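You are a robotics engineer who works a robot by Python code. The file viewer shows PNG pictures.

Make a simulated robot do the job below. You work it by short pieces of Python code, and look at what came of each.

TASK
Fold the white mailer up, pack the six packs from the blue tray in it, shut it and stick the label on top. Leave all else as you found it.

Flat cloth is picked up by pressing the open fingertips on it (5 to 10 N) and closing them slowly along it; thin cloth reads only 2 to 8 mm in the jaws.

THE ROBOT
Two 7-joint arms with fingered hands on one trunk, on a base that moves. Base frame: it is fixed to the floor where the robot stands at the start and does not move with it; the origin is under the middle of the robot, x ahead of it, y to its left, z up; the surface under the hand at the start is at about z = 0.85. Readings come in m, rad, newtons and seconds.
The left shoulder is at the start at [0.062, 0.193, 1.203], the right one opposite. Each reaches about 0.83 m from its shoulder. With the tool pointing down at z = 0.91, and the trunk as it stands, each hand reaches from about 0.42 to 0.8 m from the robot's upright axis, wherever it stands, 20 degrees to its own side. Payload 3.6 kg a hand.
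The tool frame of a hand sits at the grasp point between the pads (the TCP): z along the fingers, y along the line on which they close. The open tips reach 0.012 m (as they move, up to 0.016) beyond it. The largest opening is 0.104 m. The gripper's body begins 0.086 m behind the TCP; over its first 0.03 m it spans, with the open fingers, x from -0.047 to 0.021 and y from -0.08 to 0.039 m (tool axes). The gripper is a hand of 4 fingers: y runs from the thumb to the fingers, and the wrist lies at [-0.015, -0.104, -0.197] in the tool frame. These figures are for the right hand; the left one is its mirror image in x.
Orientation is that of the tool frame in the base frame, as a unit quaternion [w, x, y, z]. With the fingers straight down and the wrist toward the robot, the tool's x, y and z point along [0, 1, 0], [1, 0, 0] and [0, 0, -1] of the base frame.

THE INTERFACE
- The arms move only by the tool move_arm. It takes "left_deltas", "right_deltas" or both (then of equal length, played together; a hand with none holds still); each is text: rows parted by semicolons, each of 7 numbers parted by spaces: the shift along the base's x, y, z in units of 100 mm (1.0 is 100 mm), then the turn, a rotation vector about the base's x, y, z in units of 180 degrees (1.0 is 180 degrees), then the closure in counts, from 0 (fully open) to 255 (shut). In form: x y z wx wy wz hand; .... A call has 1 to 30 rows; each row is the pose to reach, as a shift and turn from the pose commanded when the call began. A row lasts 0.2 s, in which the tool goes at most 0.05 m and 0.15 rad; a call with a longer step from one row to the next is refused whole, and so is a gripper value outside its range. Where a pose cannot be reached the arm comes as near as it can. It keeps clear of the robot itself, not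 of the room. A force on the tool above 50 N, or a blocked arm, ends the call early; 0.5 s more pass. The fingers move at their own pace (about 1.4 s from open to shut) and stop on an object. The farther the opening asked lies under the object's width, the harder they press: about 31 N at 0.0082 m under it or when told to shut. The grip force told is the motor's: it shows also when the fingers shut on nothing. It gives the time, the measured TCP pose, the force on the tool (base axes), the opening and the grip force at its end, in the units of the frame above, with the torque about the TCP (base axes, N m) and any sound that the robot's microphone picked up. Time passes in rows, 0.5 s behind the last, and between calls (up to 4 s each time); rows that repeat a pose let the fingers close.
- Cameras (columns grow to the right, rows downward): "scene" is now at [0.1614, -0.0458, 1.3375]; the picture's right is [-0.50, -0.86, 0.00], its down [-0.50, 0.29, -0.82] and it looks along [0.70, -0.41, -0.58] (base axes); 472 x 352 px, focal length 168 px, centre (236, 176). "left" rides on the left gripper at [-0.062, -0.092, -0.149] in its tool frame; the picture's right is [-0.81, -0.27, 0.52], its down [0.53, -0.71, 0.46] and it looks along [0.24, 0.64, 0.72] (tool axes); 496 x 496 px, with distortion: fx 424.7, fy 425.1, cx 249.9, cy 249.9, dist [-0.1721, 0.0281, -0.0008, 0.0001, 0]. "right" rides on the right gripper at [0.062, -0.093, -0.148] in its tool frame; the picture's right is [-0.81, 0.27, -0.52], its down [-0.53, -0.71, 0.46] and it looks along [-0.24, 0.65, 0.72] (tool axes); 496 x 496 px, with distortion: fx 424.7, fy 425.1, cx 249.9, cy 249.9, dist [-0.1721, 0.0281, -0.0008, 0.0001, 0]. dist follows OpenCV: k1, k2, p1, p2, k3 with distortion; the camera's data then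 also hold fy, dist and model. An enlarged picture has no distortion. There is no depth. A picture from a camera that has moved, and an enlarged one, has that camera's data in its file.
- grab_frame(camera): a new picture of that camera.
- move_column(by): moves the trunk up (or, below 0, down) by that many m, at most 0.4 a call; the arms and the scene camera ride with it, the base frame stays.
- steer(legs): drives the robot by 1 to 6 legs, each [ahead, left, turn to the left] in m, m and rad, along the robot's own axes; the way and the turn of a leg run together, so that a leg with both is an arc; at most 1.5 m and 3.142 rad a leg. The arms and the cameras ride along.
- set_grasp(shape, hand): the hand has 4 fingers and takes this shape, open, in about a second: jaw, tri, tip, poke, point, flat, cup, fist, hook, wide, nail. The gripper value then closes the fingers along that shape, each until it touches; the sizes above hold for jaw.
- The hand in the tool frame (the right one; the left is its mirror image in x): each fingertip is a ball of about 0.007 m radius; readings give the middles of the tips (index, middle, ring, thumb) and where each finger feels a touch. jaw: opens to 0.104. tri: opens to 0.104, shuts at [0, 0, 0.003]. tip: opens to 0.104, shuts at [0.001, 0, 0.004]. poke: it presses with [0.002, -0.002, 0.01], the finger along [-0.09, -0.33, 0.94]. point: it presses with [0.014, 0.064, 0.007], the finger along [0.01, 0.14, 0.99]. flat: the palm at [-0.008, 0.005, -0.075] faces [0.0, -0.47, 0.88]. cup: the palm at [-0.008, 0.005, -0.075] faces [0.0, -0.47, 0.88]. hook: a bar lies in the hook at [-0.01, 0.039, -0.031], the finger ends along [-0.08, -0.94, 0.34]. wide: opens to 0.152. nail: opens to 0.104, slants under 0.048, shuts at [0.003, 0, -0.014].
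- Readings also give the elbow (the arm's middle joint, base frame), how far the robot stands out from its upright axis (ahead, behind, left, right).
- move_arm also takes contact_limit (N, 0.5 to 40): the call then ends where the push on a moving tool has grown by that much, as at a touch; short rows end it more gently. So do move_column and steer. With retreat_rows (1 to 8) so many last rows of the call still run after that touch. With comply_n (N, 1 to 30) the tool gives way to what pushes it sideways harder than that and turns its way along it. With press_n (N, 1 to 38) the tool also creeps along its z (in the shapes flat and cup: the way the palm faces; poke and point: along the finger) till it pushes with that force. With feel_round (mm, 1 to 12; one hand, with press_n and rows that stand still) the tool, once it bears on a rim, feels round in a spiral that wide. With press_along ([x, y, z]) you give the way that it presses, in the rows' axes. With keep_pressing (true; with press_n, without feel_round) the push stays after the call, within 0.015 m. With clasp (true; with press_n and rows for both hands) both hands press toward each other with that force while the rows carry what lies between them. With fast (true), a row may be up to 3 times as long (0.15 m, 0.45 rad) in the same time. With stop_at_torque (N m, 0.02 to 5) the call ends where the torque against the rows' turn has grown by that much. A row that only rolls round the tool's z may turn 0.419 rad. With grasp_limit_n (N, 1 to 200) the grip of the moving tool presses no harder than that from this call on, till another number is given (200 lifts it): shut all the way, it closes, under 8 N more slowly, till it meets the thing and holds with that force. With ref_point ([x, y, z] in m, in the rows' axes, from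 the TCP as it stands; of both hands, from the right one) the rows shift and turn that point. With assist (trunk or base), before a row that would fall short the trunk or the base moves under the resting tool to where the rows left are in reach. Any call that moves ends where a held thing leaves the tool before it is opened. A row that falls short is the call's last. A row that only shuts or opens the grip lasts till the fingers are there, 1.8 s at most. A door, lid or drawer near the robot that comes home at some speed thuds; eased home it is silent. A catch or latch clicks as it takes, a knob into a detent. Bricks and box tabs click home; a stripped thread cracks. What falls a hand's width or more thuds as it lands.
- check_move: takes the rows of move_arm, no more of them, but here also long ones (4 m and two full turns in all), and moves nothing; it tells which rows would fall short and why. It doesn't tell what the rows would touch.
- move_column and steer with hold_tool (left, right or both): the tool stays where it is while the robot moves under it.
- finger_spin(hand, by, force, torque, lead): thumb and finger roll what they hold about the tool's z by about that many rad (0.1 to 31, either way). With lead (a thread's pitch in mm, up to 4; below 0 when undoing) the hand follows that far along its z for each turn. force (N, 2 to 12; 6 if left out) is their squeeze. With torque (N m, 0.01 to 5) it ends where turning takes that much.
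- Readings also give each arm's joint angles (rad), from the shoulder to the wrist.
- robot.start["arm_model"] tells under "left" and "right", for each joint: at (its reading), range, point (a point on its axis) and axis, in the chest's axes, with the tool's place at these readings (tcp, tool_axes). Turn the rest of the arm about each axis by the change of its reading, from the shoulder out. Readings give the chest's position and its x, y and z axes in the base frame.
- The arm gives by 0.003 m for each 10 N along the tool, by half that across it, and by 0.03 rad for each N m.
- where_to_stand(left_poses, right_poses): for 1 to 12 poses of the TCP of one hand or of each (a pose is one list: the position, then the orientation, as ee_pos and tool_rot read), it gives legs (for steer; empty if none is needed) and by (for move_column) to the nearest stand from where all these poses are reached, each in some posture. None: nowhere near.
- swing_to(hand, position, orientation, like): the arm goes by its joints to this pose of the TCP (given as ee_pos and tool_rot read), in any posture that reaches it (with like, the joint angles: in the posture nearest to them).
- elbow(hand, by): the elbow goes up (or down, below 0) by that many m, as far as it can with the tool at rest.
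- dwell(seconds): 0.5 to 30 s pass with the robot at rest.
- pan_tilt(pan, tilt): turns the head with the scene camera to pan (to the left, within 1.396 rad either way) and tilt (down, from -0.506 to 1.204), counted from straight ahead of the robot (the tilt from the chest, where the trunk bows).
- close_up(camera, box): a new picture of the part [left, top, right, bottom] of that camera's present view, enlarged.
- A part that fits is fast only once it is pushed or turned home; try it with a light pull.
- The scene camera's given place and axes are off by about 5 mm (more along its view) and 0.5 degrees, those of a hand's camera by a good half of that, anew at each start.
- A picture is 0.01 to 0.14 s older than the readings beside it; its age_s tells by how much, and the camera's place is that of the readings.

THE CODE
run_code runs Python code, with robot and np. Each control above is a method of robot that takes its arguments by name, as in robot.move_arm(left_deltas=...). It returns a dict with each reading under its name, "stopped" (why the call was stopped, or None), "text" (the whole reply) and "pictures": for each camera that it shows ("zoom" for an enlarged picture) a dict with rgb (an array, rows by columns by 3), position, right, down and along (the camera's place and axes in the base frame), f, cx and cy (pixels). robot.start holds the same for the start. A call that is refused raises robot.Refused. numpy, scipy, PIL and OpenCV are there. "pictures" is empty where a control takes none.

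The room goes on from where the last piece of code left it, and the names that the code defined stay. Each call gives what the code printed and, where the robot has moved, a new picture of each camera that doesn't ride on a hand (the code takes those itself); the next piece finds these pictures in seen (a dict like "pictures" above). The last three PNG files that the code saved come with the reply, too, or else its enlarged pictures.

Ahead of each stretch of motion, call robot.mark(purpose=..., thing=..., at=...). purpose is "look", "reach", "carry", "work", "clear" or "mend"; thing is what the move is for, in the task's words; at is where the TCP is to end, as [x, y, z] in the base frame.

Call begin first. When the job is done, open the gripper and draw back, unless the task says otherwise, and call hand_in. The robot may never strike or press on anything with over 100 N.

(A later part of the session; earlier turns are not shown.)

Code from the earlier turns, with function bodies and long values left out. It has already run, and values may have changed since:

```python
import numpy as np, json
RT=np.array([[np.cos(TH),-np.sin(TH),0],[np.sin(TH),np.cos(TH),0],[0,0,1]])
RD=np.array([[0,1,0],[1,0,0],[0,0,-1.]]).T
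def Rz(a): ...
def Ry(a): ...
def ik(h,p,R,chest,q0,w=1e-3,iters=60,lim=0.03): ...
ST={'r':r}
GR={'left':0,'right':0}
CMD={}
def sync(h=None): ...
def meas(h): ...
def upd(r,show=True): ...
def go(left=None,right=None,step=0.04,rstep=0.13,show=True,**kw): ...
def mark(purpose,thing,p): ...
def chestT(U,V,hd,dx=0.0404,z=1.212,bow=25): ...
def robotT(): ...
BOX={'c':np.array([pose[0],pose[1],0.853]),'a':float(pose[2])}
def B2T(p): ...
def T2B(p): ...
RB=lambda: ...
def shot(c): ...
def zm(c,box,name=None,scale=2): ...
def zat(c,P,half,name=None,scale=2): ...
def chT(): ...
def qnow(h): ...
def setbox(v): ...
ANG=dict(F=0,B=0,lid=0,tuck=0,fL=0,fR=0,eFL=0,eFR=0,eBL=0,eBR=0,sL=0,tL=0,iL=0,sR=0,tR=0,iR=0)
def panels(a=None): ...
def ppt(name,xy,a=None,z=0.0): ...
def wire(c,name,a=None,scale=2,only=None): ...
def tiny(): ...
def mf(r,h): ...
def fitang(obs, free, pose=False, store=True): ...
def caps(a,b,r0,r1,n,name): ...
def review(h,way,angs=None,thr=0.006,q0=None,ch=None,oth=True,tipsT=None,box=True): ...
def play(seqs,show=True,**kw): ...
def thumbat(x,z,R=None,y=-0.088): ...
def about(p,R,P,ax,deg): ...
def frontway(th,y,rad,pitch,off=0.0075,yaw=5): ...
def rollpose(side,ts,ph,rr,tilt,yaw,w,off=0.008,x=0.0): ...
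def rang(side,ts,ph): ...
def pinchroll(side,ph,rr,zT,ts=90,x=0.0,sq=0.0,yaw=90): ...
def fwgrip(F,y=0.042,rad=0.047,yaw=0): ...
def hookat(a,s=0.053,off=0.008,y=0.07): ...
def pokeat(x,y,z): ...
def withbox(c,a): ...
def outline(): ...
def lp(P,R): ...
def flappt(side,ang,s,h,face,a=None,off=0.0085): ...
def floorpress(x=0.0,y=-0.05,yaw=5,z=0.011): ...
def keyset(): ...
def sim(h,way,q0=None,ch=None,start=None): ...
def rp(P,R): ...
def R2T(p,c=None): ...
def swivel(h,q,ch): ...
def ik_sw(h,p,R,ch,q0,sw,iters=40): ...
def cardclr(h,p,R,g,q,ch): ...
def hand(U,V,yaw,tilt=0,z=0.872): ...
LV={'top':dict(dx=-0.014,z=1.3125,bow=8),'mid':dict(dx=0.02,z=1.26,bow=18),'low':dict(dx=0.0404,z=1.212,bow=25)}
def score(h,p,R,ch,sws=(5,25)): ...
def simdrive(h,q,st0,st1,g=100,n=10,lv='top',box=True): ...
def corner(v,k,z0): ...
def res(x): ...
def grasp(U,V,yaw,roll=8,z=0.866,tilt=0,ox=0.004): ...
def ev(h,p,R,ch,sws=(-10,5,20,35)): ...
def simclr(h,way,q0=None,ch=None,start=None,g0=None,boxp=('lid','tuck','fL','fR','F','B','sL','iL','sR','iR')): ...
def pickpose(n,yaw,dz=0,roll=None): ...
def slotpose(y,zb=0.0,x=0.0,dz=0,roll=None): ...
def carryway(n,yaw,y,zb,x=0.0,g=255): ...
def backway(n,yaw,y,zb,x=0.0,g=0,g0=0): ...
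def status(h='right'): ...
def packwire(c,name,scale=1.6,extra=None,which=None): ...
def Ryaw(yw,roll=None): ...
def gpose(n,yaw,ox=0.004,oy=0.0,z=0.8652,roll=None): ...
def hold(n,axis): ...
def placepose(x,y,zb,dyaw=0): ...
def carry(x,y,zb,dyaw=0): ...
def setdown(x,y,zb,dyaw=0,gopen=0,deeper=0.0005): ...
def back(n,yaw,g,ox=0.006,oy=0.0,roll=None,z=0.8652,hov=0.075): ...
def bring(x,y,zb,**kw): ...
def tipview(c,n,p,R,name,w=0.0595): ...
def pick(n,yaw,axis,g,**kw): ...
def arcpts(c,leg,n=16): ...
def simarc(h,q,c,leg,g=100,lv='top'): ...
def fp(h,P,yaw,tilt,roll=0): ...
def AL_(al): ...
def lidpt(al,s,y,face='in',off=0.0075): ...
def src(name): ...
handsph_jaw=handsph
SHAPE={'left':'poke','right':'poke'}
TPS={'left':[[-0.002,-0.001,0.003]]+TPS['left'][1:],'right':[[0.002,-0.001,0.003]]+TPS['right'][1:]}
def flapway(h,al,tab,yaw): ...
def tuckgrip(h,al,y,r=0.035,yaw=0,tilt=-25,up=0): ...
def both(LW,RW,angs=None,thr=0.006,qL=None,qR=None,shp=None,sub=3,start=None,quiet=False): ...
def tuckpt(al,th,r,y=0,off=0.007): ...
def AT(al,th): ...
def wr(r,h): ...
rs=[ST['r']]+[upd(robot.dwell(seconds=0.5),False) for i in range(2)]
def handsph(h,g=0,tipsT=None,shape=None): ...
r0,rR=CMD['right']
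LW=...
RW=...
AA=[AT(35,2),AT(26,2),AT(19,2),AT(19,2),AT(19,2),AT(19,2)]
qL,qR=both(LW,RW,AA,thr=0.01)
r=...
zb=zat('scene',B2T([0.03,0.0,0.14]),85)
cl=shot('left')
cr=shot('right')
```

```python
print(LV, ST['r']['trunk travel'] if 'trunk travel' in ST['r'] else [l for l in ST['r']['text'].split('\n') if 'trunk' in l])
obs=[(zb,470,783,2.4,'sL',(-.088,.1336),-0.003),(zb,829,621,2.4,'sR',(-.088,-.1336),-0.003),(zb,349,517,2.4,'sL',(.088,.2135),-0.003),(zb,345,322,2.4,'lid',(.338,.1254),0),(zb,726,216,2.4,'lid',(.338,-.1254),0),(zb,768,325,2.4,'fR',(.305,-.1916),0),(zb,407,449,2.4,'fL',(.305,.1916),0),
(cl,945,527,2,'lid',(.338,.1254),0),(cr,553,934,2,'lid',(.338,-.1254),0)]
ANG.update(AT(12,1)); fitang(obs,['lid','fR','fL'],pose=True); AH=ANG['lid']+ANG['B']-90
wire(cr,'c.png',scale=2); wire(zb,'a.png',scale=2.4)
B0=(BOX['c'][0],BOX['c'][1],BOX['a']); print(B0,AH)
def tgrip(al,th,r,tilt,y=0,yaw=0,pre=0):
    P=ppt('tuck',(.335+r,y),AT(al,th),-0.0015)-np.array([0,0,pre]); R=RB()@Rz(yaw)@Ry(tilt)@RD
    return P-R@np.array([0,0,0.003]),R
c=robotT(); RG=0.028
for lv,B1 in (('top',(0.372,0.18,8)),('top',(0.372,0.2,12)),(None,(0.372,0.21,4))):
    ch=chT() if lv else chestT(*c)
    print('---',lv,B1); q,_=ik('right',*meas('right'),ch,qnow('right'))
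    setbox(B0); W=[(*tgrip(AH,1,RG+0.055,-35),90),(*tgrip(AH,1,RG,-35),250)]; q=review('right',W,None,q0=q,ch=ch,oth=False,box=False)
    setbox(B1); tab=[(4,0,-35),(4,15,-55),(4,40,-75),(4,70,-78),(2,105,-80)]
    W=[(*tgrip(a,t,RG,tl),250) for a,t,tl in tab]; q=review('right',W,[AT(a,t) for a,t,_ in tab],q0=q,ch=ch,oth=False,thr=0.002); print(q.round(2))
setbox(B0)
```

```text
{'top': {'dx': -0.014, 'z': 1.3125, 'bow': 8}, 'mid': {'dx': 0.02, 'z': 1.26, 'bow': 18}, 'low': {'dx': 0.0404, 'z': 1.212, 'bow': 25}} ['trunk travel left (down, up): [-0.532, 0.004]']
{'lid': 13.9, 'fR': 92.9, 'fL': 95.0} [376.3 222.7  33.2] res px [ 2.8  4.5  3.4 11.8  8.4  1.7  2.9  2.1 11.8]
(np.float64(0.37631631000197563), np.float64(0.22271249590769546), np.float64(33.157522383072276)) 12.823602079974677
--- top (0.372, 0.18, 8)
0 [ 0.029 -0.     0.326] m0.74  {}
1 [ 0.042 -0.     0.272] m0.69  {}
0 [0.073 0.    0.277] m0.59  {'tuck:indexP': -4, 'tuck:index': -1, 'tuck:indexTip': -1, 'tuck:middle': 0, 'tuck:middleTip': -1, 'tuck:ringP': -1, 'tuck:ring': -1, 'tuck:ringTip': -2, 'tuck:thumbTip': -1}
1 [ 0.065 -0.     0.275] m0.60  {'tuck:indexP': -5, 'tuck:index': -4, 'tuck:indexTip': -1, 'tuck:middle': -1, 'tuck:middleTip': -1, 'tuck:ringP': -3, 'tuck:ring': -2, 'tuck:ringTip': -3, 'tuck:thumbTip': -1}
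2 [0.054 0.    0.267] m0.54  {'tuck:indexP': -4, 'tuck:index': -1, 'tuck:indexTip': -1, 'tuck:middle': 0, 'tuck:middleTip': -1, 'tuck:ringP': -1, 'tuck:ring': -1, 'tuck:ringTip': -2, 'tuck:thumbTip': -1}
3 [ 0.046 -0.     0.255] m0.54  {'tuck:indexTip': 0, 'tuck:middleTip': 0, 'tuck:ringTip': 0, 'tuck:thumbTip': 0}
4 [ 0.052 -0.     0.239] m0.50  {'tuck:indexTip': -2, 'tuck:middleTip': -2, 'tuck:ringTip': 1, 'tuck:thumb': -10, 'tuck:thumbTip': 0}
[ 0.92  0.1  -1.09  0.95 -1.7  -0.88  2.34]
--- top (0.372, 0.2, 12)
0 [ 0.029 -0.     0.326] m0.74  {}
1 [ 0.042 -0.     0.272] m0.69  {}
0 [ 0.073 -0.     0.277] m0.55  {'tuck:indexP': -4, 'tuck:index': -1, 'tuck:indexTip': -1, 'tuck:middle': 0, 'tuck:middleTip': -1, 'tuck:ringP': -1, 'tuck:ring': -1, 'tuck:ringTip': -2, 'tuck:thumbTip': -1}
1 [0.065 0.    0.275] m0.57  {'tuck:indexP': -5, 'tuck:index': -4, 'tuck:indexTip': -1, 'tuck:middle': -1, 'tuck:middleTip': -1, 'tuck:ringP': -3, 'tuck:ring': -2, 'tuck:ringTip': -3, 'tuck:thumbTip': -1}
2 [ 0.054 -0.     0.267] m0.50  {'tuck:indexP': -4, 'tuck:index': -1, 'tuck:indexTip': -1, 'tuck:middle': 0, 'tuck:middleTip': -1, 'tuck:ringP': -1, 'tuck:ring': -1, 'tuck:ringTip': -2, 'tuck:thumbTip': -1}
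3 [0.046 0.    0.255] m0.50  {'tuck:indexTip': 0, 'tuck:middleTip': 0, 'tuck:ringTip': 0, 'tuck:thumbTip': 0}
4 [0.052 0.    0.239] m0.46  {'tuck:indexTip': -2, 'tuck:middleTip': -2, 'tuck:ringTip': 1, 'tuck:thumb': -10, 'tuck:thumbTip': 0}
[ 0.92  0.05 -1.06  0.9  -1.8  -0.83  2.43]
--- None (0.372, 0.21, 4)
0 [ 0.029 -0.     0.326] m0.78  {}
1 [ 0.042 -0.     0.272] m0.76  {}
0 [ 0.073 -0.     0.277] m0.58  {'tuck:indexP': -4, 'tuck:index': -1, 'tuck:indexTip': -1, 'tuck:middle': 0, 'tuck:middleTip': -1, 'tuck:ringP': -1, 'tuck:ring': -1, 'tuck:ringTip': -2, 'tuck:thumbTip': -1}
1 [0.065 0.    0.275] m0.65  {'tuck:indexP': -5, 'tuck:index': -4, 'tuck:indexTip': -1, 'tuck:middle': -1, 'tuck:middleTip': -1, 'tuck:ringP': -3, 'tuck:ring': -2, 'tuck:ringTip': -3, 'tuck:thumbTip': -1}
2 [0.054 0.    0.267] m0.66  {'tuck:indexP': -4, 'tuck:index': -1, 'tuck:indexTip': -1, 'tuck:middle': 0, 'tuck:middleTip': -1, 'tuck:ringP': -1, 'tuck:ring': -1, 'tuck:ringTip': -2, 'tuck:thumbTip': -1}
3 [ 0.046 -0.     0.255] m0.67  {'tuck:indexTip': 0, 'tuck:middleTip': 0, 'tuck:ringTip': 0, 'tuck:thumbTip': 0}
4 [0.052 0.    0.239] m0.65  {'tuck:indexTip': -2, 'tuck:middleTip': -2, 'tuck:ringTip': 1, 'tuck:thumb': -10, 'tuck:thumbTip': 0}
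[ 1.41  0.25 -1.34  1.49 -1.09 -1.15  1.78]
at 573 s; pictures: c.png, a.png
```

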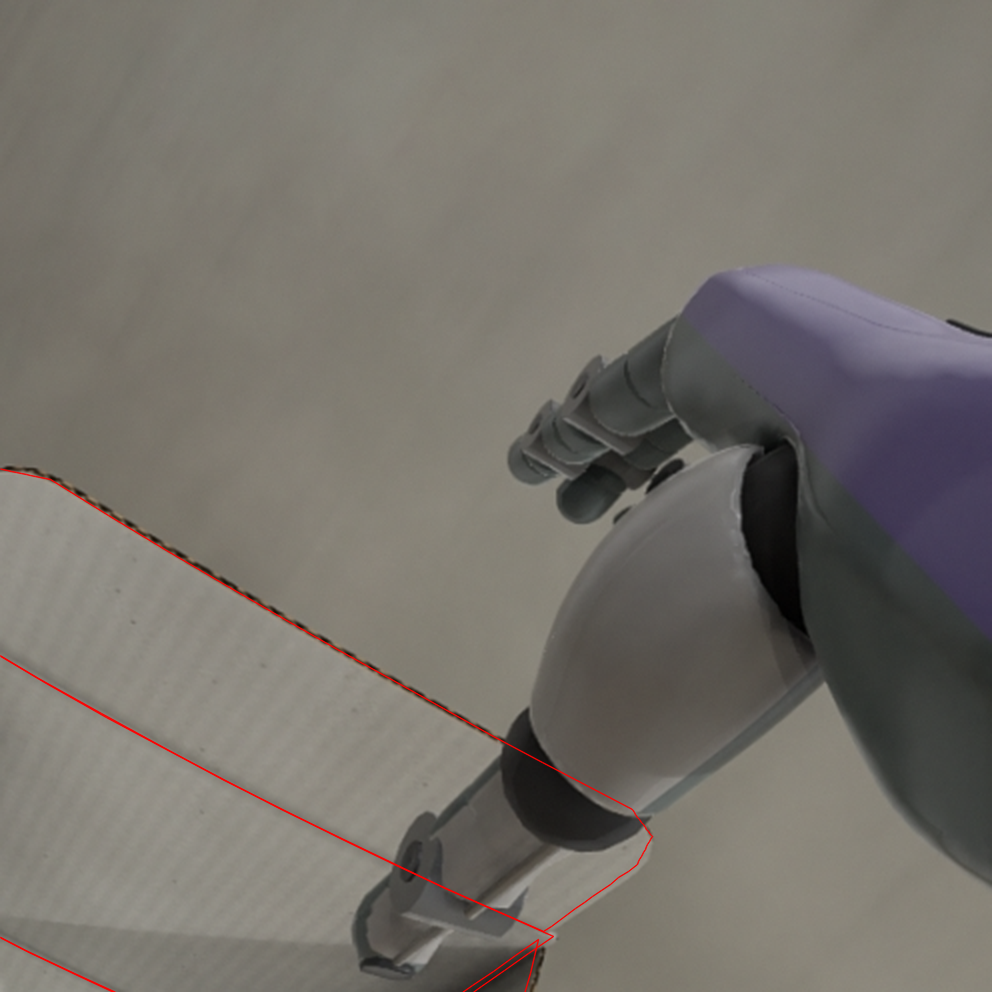

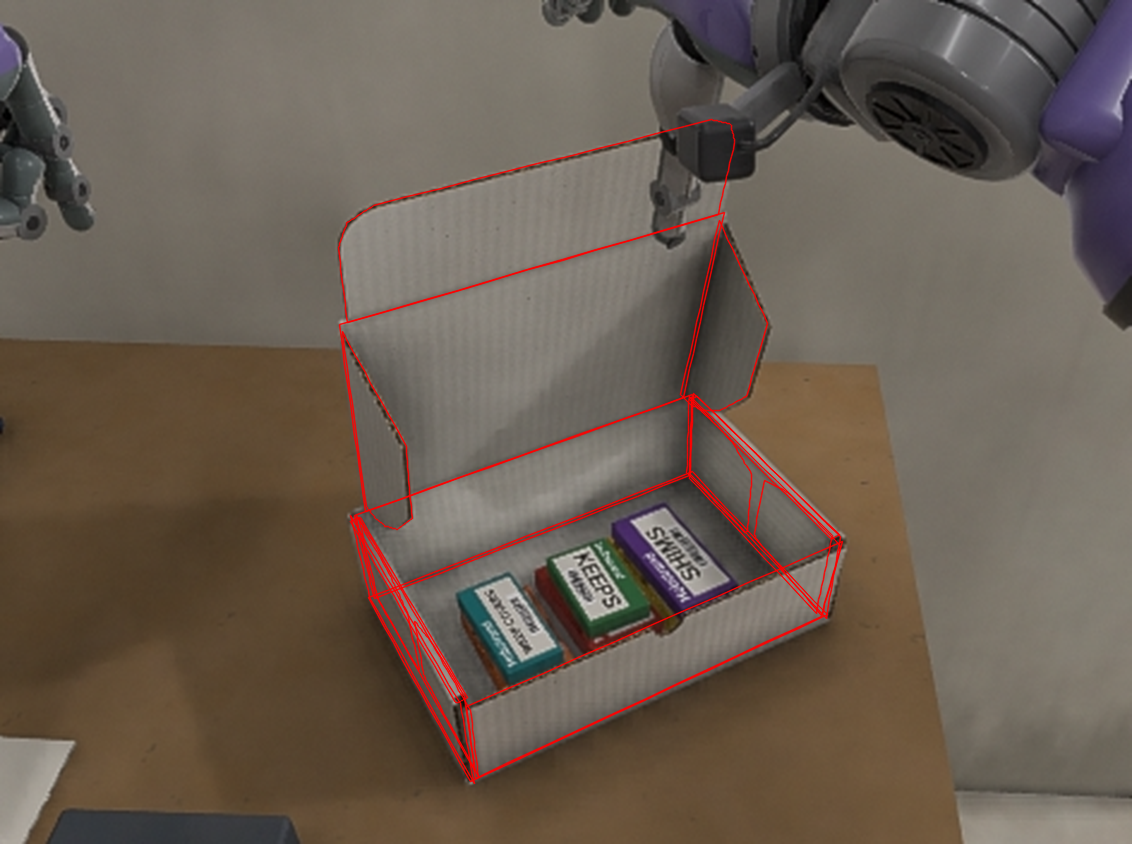

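```python
setbox(B0)
W=[(*tgrip(AH,1,RG+0.056,-31),80),(*tgrip(AH,1,RG,-29),165)]
print(simclr('right',W)[1])
mark('reach','white mailer',W[-1][0])
r=go(right=W,step=0.02,show=False)
if not r.get('bad'):
    r=go(right=[(W[-1][0],W[-1][1],255)],grasp_limit_n=200,show=False); print(r.get('right_touch'),mf(r,'right'))
    W2=[]
    for t in np.linspace(0,1,7)[1:]:
        setbox((B0[0]-0.004*t,B0[1]-0.02*t,B0[2]+(4-B0[2])*t)); W2.append((*tgrip(AH-3*t,1,RG,-29),255))
    mark('mend','white mailer',W2[-1][0])
    r=go(right=W2,step=0.02,rstep=0.1); print(mf(r,'right'))
    setbox((0.372,0.203,7)); ANG.update(AT(AH-3,1))
zb=zat('scene',B2T([0.03,0.0,0.14]),85); wire(zb,'a.png',scale=2.4)
cl=shot('left'); wire(cl,'b.png',scale=2); cr=shot('right'); wire(cr,'c.png',scale=2)
```

```text
{'m': 0.66, 'e': 0.0001, 'sw': -18}
[[0.0059, -0.0008, 0.0029], [-0.0105, -0.0009, 0.0016], [-0.0279, -0.0011, -0.0014], [0.0013, -0.0042, 0.0033]] [ 0.0859 -0.1874  0.09  ]
  >> right_touch: [[0.0058, -0.0009, 0.0033], [-0.0099, -0.001, 0.0022], [-0.0285, -0.0011, -0.0007], [0.0, -0.0044, 0.0029]]
  >> right joints allow a turn about the tool's z of: [1.047, -0.873]
  >> stops so far: 1
t 579.0 stopped None
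L p [0.3302 0.4644 1.1674] F [ 0.1  0.  -0.4] w 0.0001 g 0.0 q [ 1.43  1.24 -1.28  1.76  1.06 -0.53  0.47] elb [-0.11  0.64  1.28]
R p [0.4245 0.2065 1.1288] F [-0.6 -0.1 -1.8] w 0.0 g 30.8 q [ 1.36  0.16 -1.21  1.26  0.18 -1.08  1.11] elb [ 0.07 -0.05  1.22]
[-0.6057 -0.0555 -1.8   ]
at 579 s; pictures: scene, a.png, b.png, c.png
```

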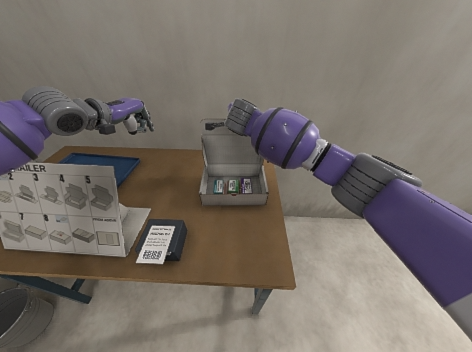

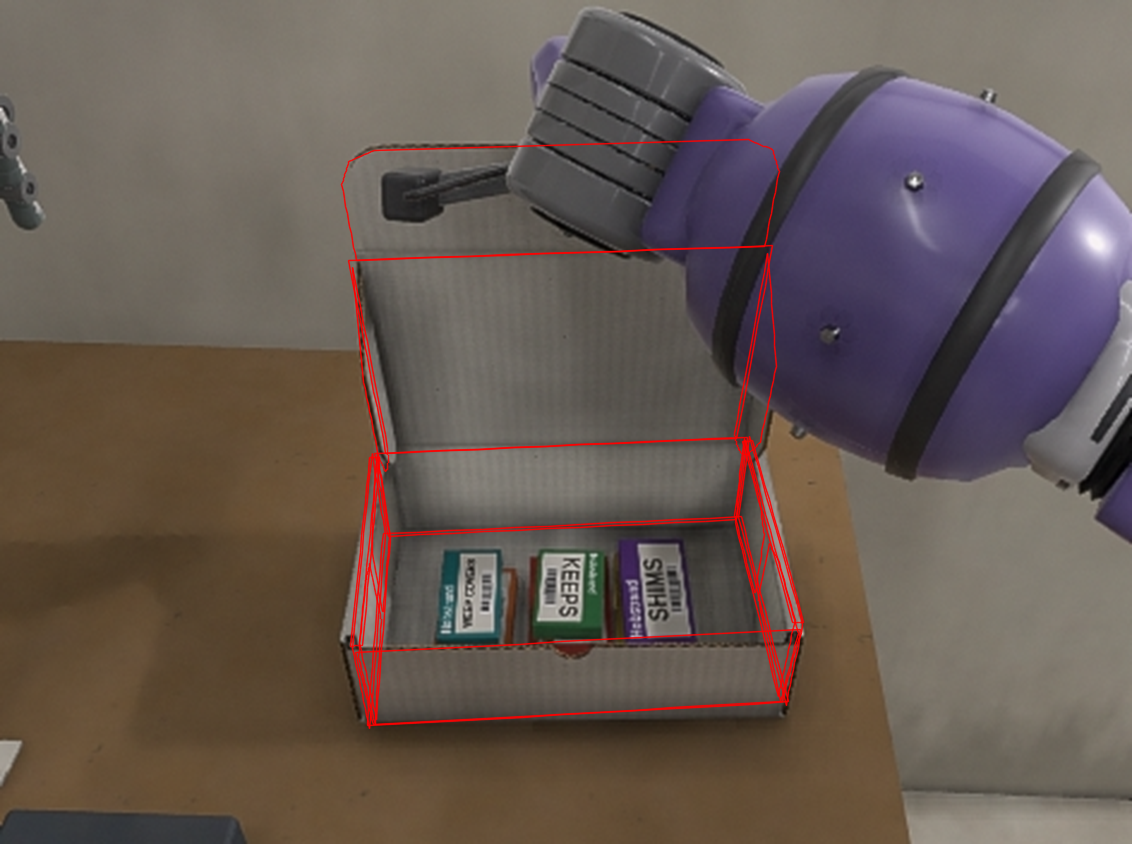

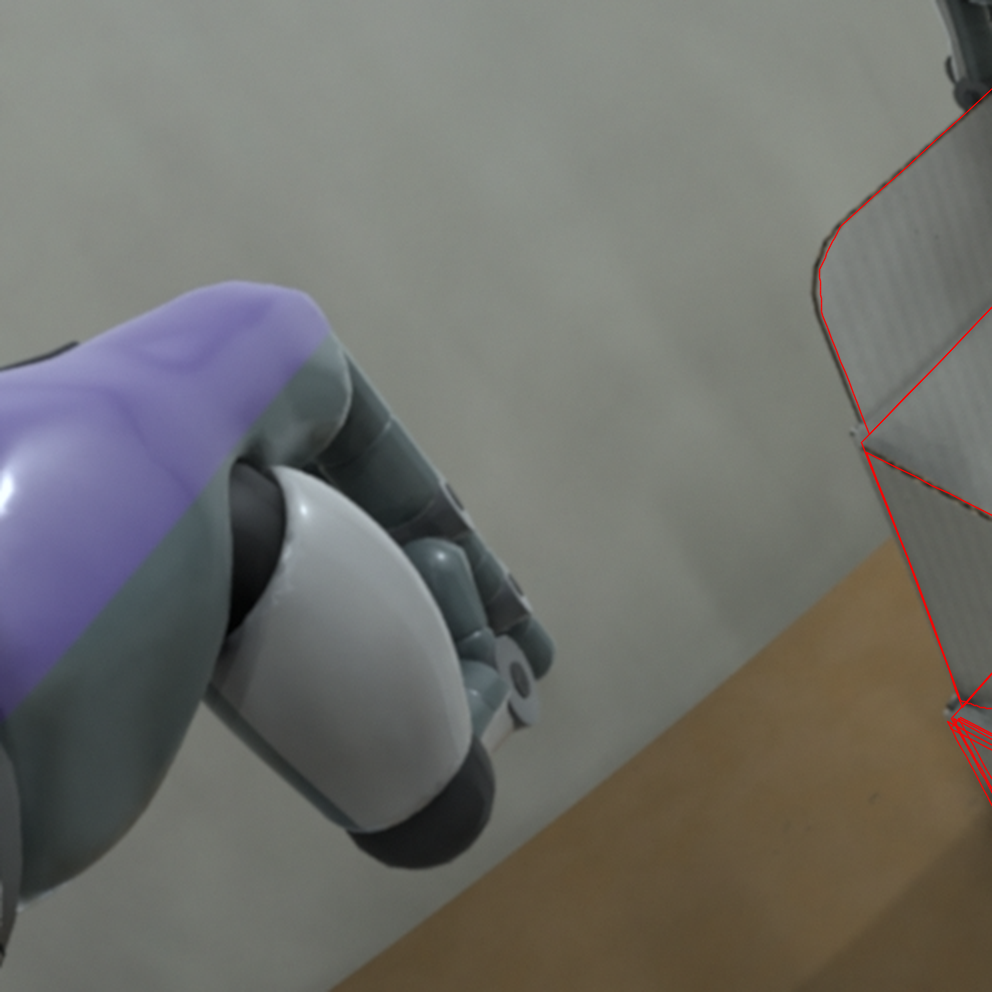

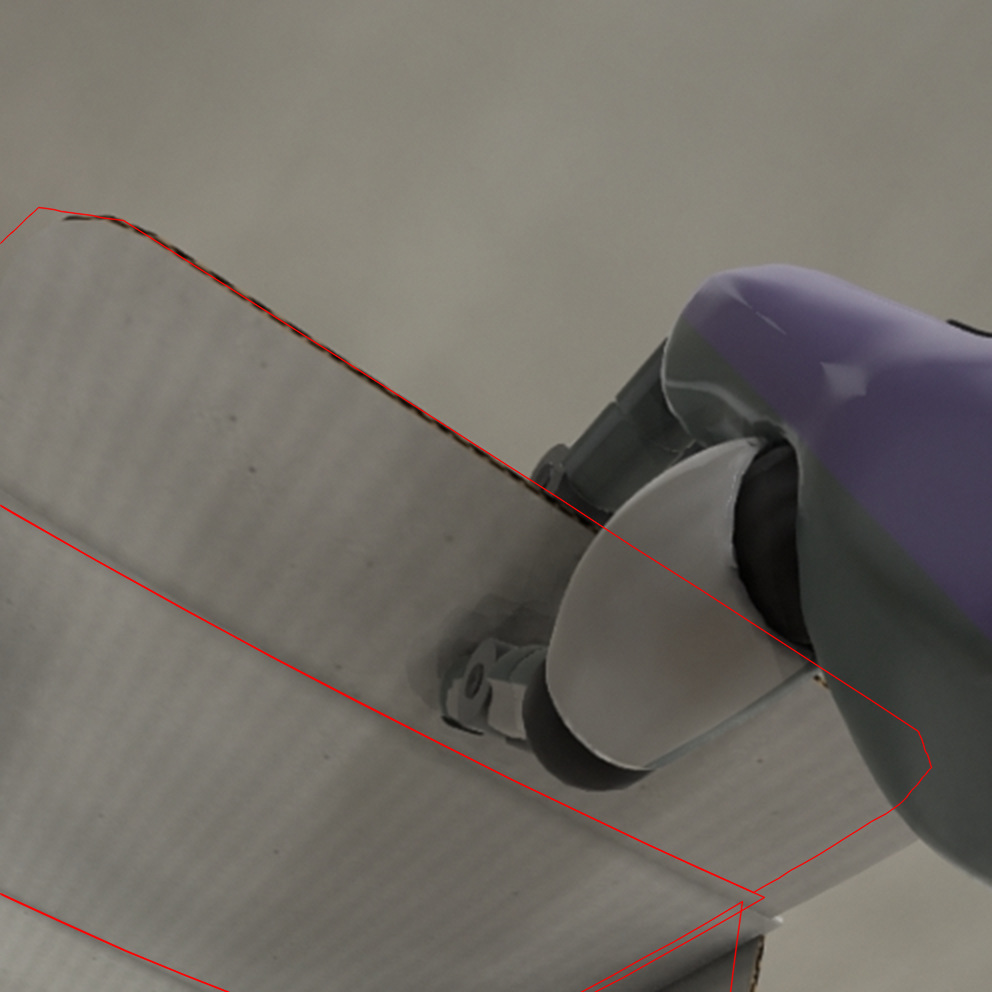

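```python
obs=[(zb,359,721,2.4,'sL',(-.088,.1336),-0.003),(zb,785,717,2.4,'sR',(-.088,-.1336),-0.003),(zb,342,636,2.4,'sL',(-.088,.2135),-0.003),(zb,802,634,2.4,'sR',(-.088,-.2135),-0.003),(zb,355,250,2.4,'lid',(.338,.1254),0),
(cl,858,427,2,'lid',(.338,.1254),0),(cr,780,919,2,'lid',(.338,-.1254),0),(cl,946,710,2,'sL',(.088,.2135),-0.003)]
fitang(obs,['lid'],pose=True); AH=ANG['lid']+ANG['B']-90; print(AH)
p,R=CMD['right']; M=panels()['tuck'][0]; loc=(T2B(p+R@[0,0,0.003])-M[:3,3])@M[:3,:3]-[.335,0,0]; print('pinch in tuck frame',loc, 'hand yaw',np.degrees(np.arctan2(R[1,0],R[0,0]))-90)
YW=np.degrees(np.arctan2(R[1,0],R[0,0]))-90-BOX['a']
def tg(al,th,tilt,pre=0):
    P=ppt('tuck',(.335+loc[0],loc[1]),AT(al,th),loc[2])-np.array([0,0,pre]); R=RB()@Rz(YW)@Ry(tilt)@RD
    return P-R@np.array([0,0,0.003]),R,255
print('start mismatch',(tg(AH,1,-29)[0]-p).round(4))
tab=[(7,2,-30,0.004),(5,8,-39,0.005),(4,17,-48,0.005),(4,27,-56,0.005),(4,38,-63,0.005)]
W=[tg(*t) for t in tab]
mark('work','white mailer',W[-1][0])
r=go(right=W+[W[-1]]*2,step=0.01,rstep=0.085); print(mf(r,'right'),np.array(r['right_wrist_torque'])@RT@RB())
ANG.update(AT(4,38))
zb=zat('scene',B2T([0.03,0.0,0.14]),85); wire(zb,'a.png',scale=2.4)
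cl=shot('left'); wire(cl,'b.png',scale=2); cr=shot('right'); wire(cr,'c.png',scale=2)
```

```text
{'lid': 10.4} [370.6 201.5   3.8] res px [ 1.2  2.7  2.7  3.3  3.6  9.4 17.7  4.5]
9.325057393302927
pinch in tuck frame [ 0.0277  0.0012 -0.0016] hand yaw 4.0
start mismatch [0. 0. 0.]
  >> left_mean force: [-0.11, 0.31, -0.02]
  >> right_mean force: [-2.8, -0.87, 5.38]
  >> right_touch: [[0.0068, -0.0013, 0.0032], [-0.01, -0.0013, 0.001], [-0.0279, -0.0003, -0.0009], [-0.0007, -0.0059, 0.0035]]
  >> right joints allow a turn about the tool's z of: [2.094, -3.84]
  >> stops so far: 1
t 581.3 stopped None
L p [0.3298 0.4651 1.1666] F [ 0.6  0.2 -0.3] w 0.0001 g 0.1 q [ 1.43  1.24 -1.28  1.76  1.06 -0.53  0.47] elb [-0.11  0.64  1.28]
R p [0.4245 0.2066 1.1228] F [-2.5 -2.   5.7] w 0.0 g 31.2 q [ 1.14  0.18 -1.31  1.26 -0.81 -0.96  1.74] elb [ 0.03 -0.06  1.15]
[-2.4826 -1.56    5.38  ] [-0.0713  0.2294  0.12  ]
at 581 s; pictures: scene, a.png, b.png, c.png
```

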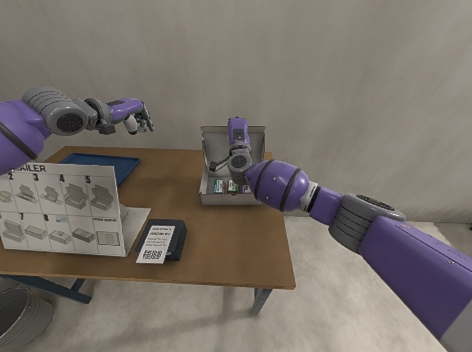

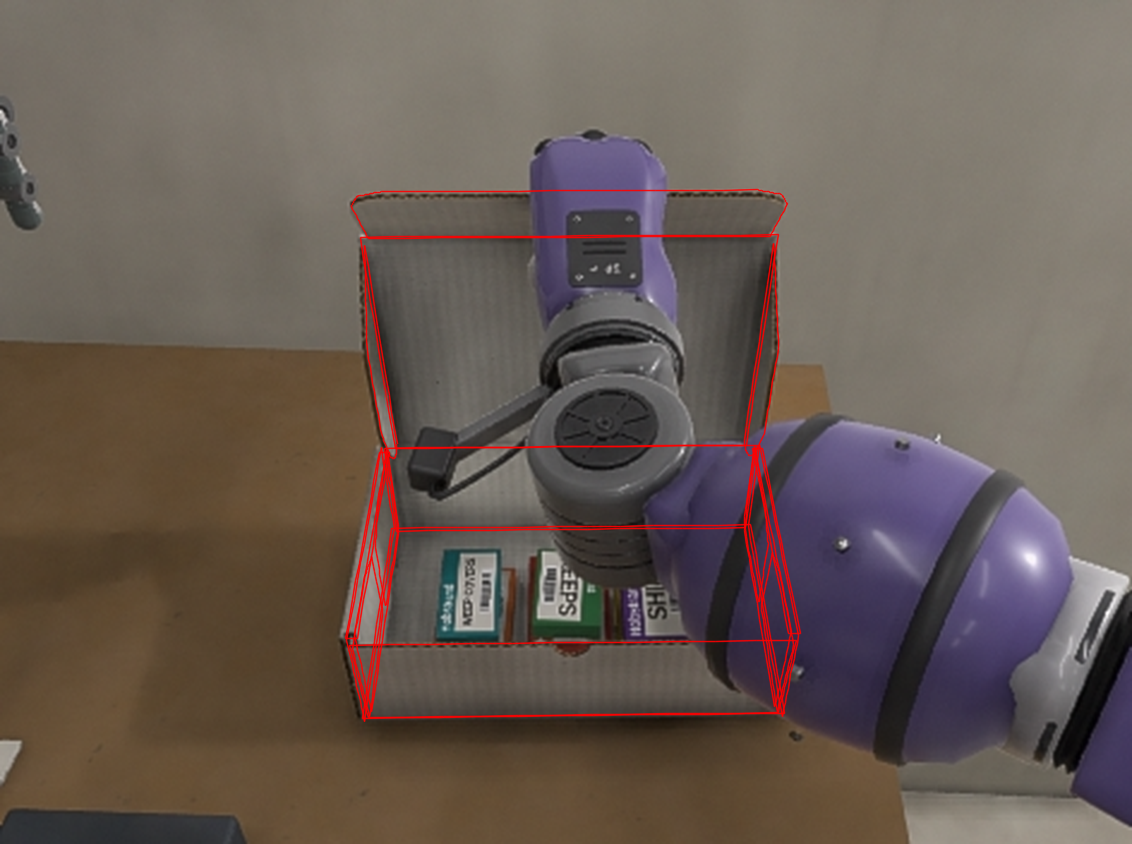

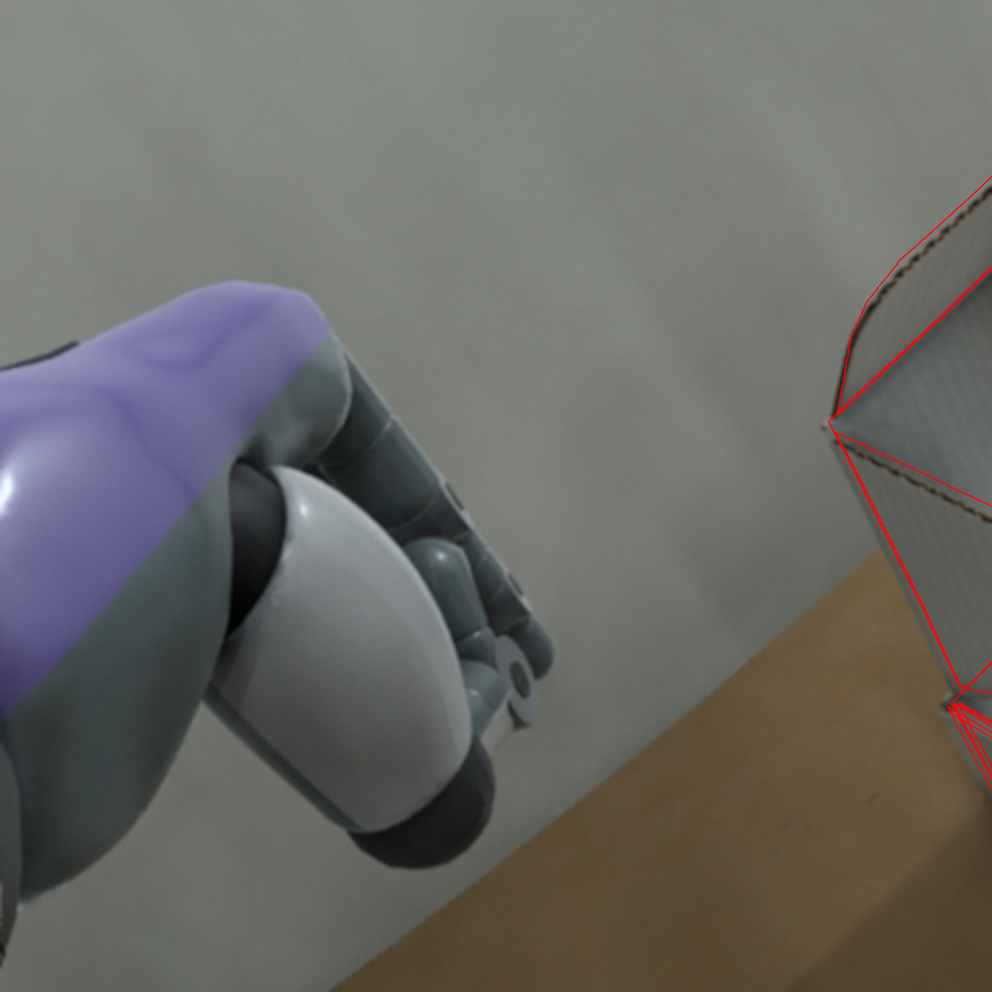

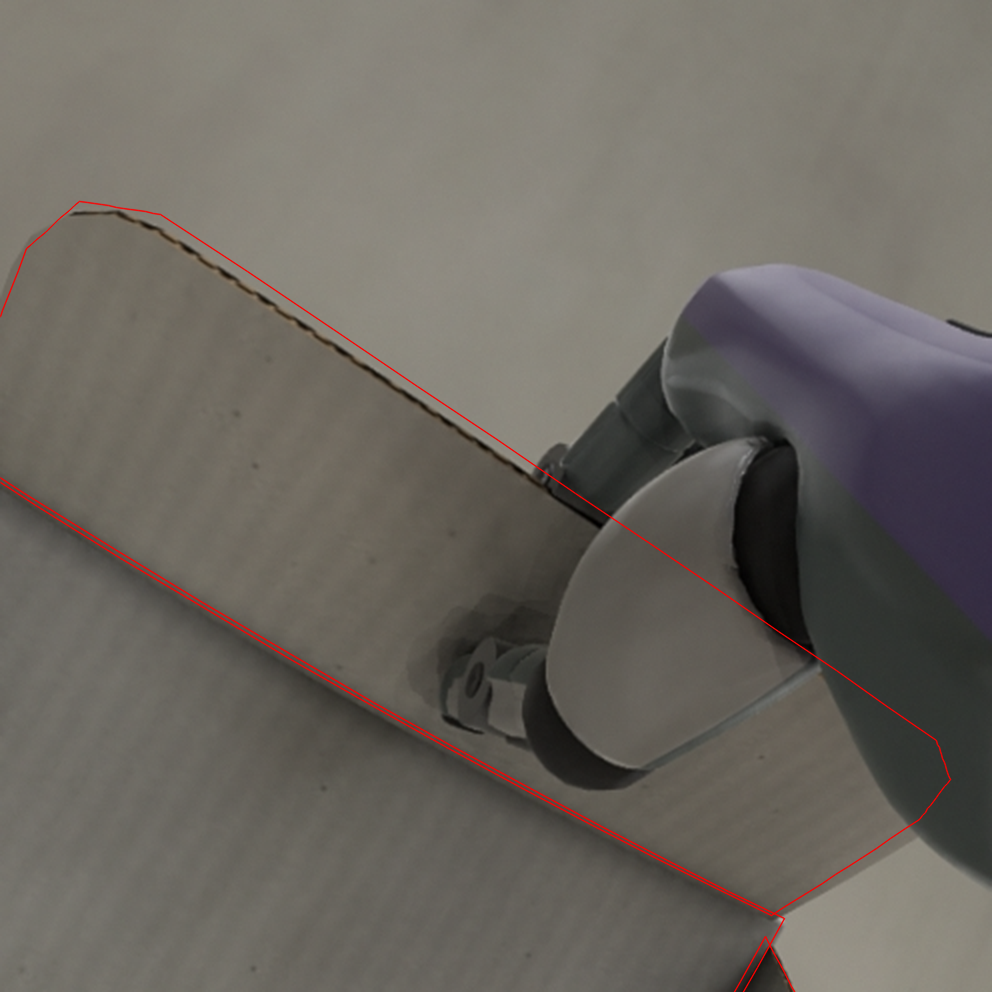

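```python
tab=[(3,48,-70,0.005),(2,59,-76,0.0055),(1,70,-79,0.006),(0,81,-81,0.0065),(-1,92,-82,0.0065),(-1,101,-83,0.0065)]
W=[tg(*t) for t in tab]; review('right',W,[AT(*t[:2]) for t in tab],thr=-0.004)
mark('work','white mailer',W[-1][0])
r=go(right=W+[W[-1]]*2,step=0.01,rstep=0.13); print(mf(r,'right'),np.array(r['right_wrist_torque'])@RT@RB())
ANG.update(AT(-1,101))
zb=zat('scene',B2T([0.03,0.0,0.14]),85); wire(zb,'a.png',scale=2.4)
cl=shot('left'); wire(cl,'b.png',scale=2); cr=shot('right'); wire(cr,'c.png',scale=2)
```

```text
0 [0.055 0.001 0.26 ] m0.54  {'tuck:index': -4, 'tuck:indexTip': -5, 'tuck:middleTip': -5, 'tuck:ringTip': -6}
1 [0.055 0.001 0.255] m0.50  {'tuck:index': -5, 'tuck:indexTip': -6, 'tuck:middleTip': -6, 'tuck:ringTip': -6}
2 [0.056 0.001 0.25 ] m0.47  {'tuck:index': -5, 'tuck:indexTip': -7, 'tuck:middleTip': -7, 'tuck:ringTip': -7}
3 [0.058 0.001 0.245] m0.43  {'tuck:index': -5, 'tuck:indexTip': -7, 'tuck:middleTip': -7, 'tuck:ringTip': -7}
4 [0.06  0.001 0.24 ] m0.39  {'tuck:indexTip': -7, 'tuck:middleTip': -7, 'tuck:ringTip': -7}
5 [0.061 0.001 0.236] m0.36  {'tuck:indexTip': -7, 'tuck:middleTip': -7, 'tuck:ringTip': -6}
  >> left_mean force: [0.15, -0.08, -0.37]
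  >> right_mean force: [-2.67, 0.09, 14.12]
  >> right_touch: [[0.0064, 0.0003, 0.0051], [-0.0101, -0.0007, 0.0039], [-0.028, -0.001, -0.0002], [0.0011, -0.0043, 0.0012]]
  >> right joints allow a turn about the tool's z of: [0.873, -2.269]
  >> stops so far: 1
t 583.0 stopped None
L p [0.3293 0.4637 1.1658] F [-0.4  0.7  0.9] w 0.0001 g 0.1 q [ 1.43  1.24 -1.28  1.76  1.06 -0.53  0.47] elb [-0.11  0.64  1.28]
R p [0.4296 0.2056 1.0989] F [-2.1 -0.8 13.8] w 0.0 g 31.4 q [ 1.1  -0.02 -1.45  0.71 -1.41 -1.14  2.4 ] elb [0.02 0.01 1.13]
[-2.6035 -0.5988 14.12  ] [-0.1986 -0.1873 -0.01  ]
at 583 s; pictures: scene, a.png, b.png, c.png
```

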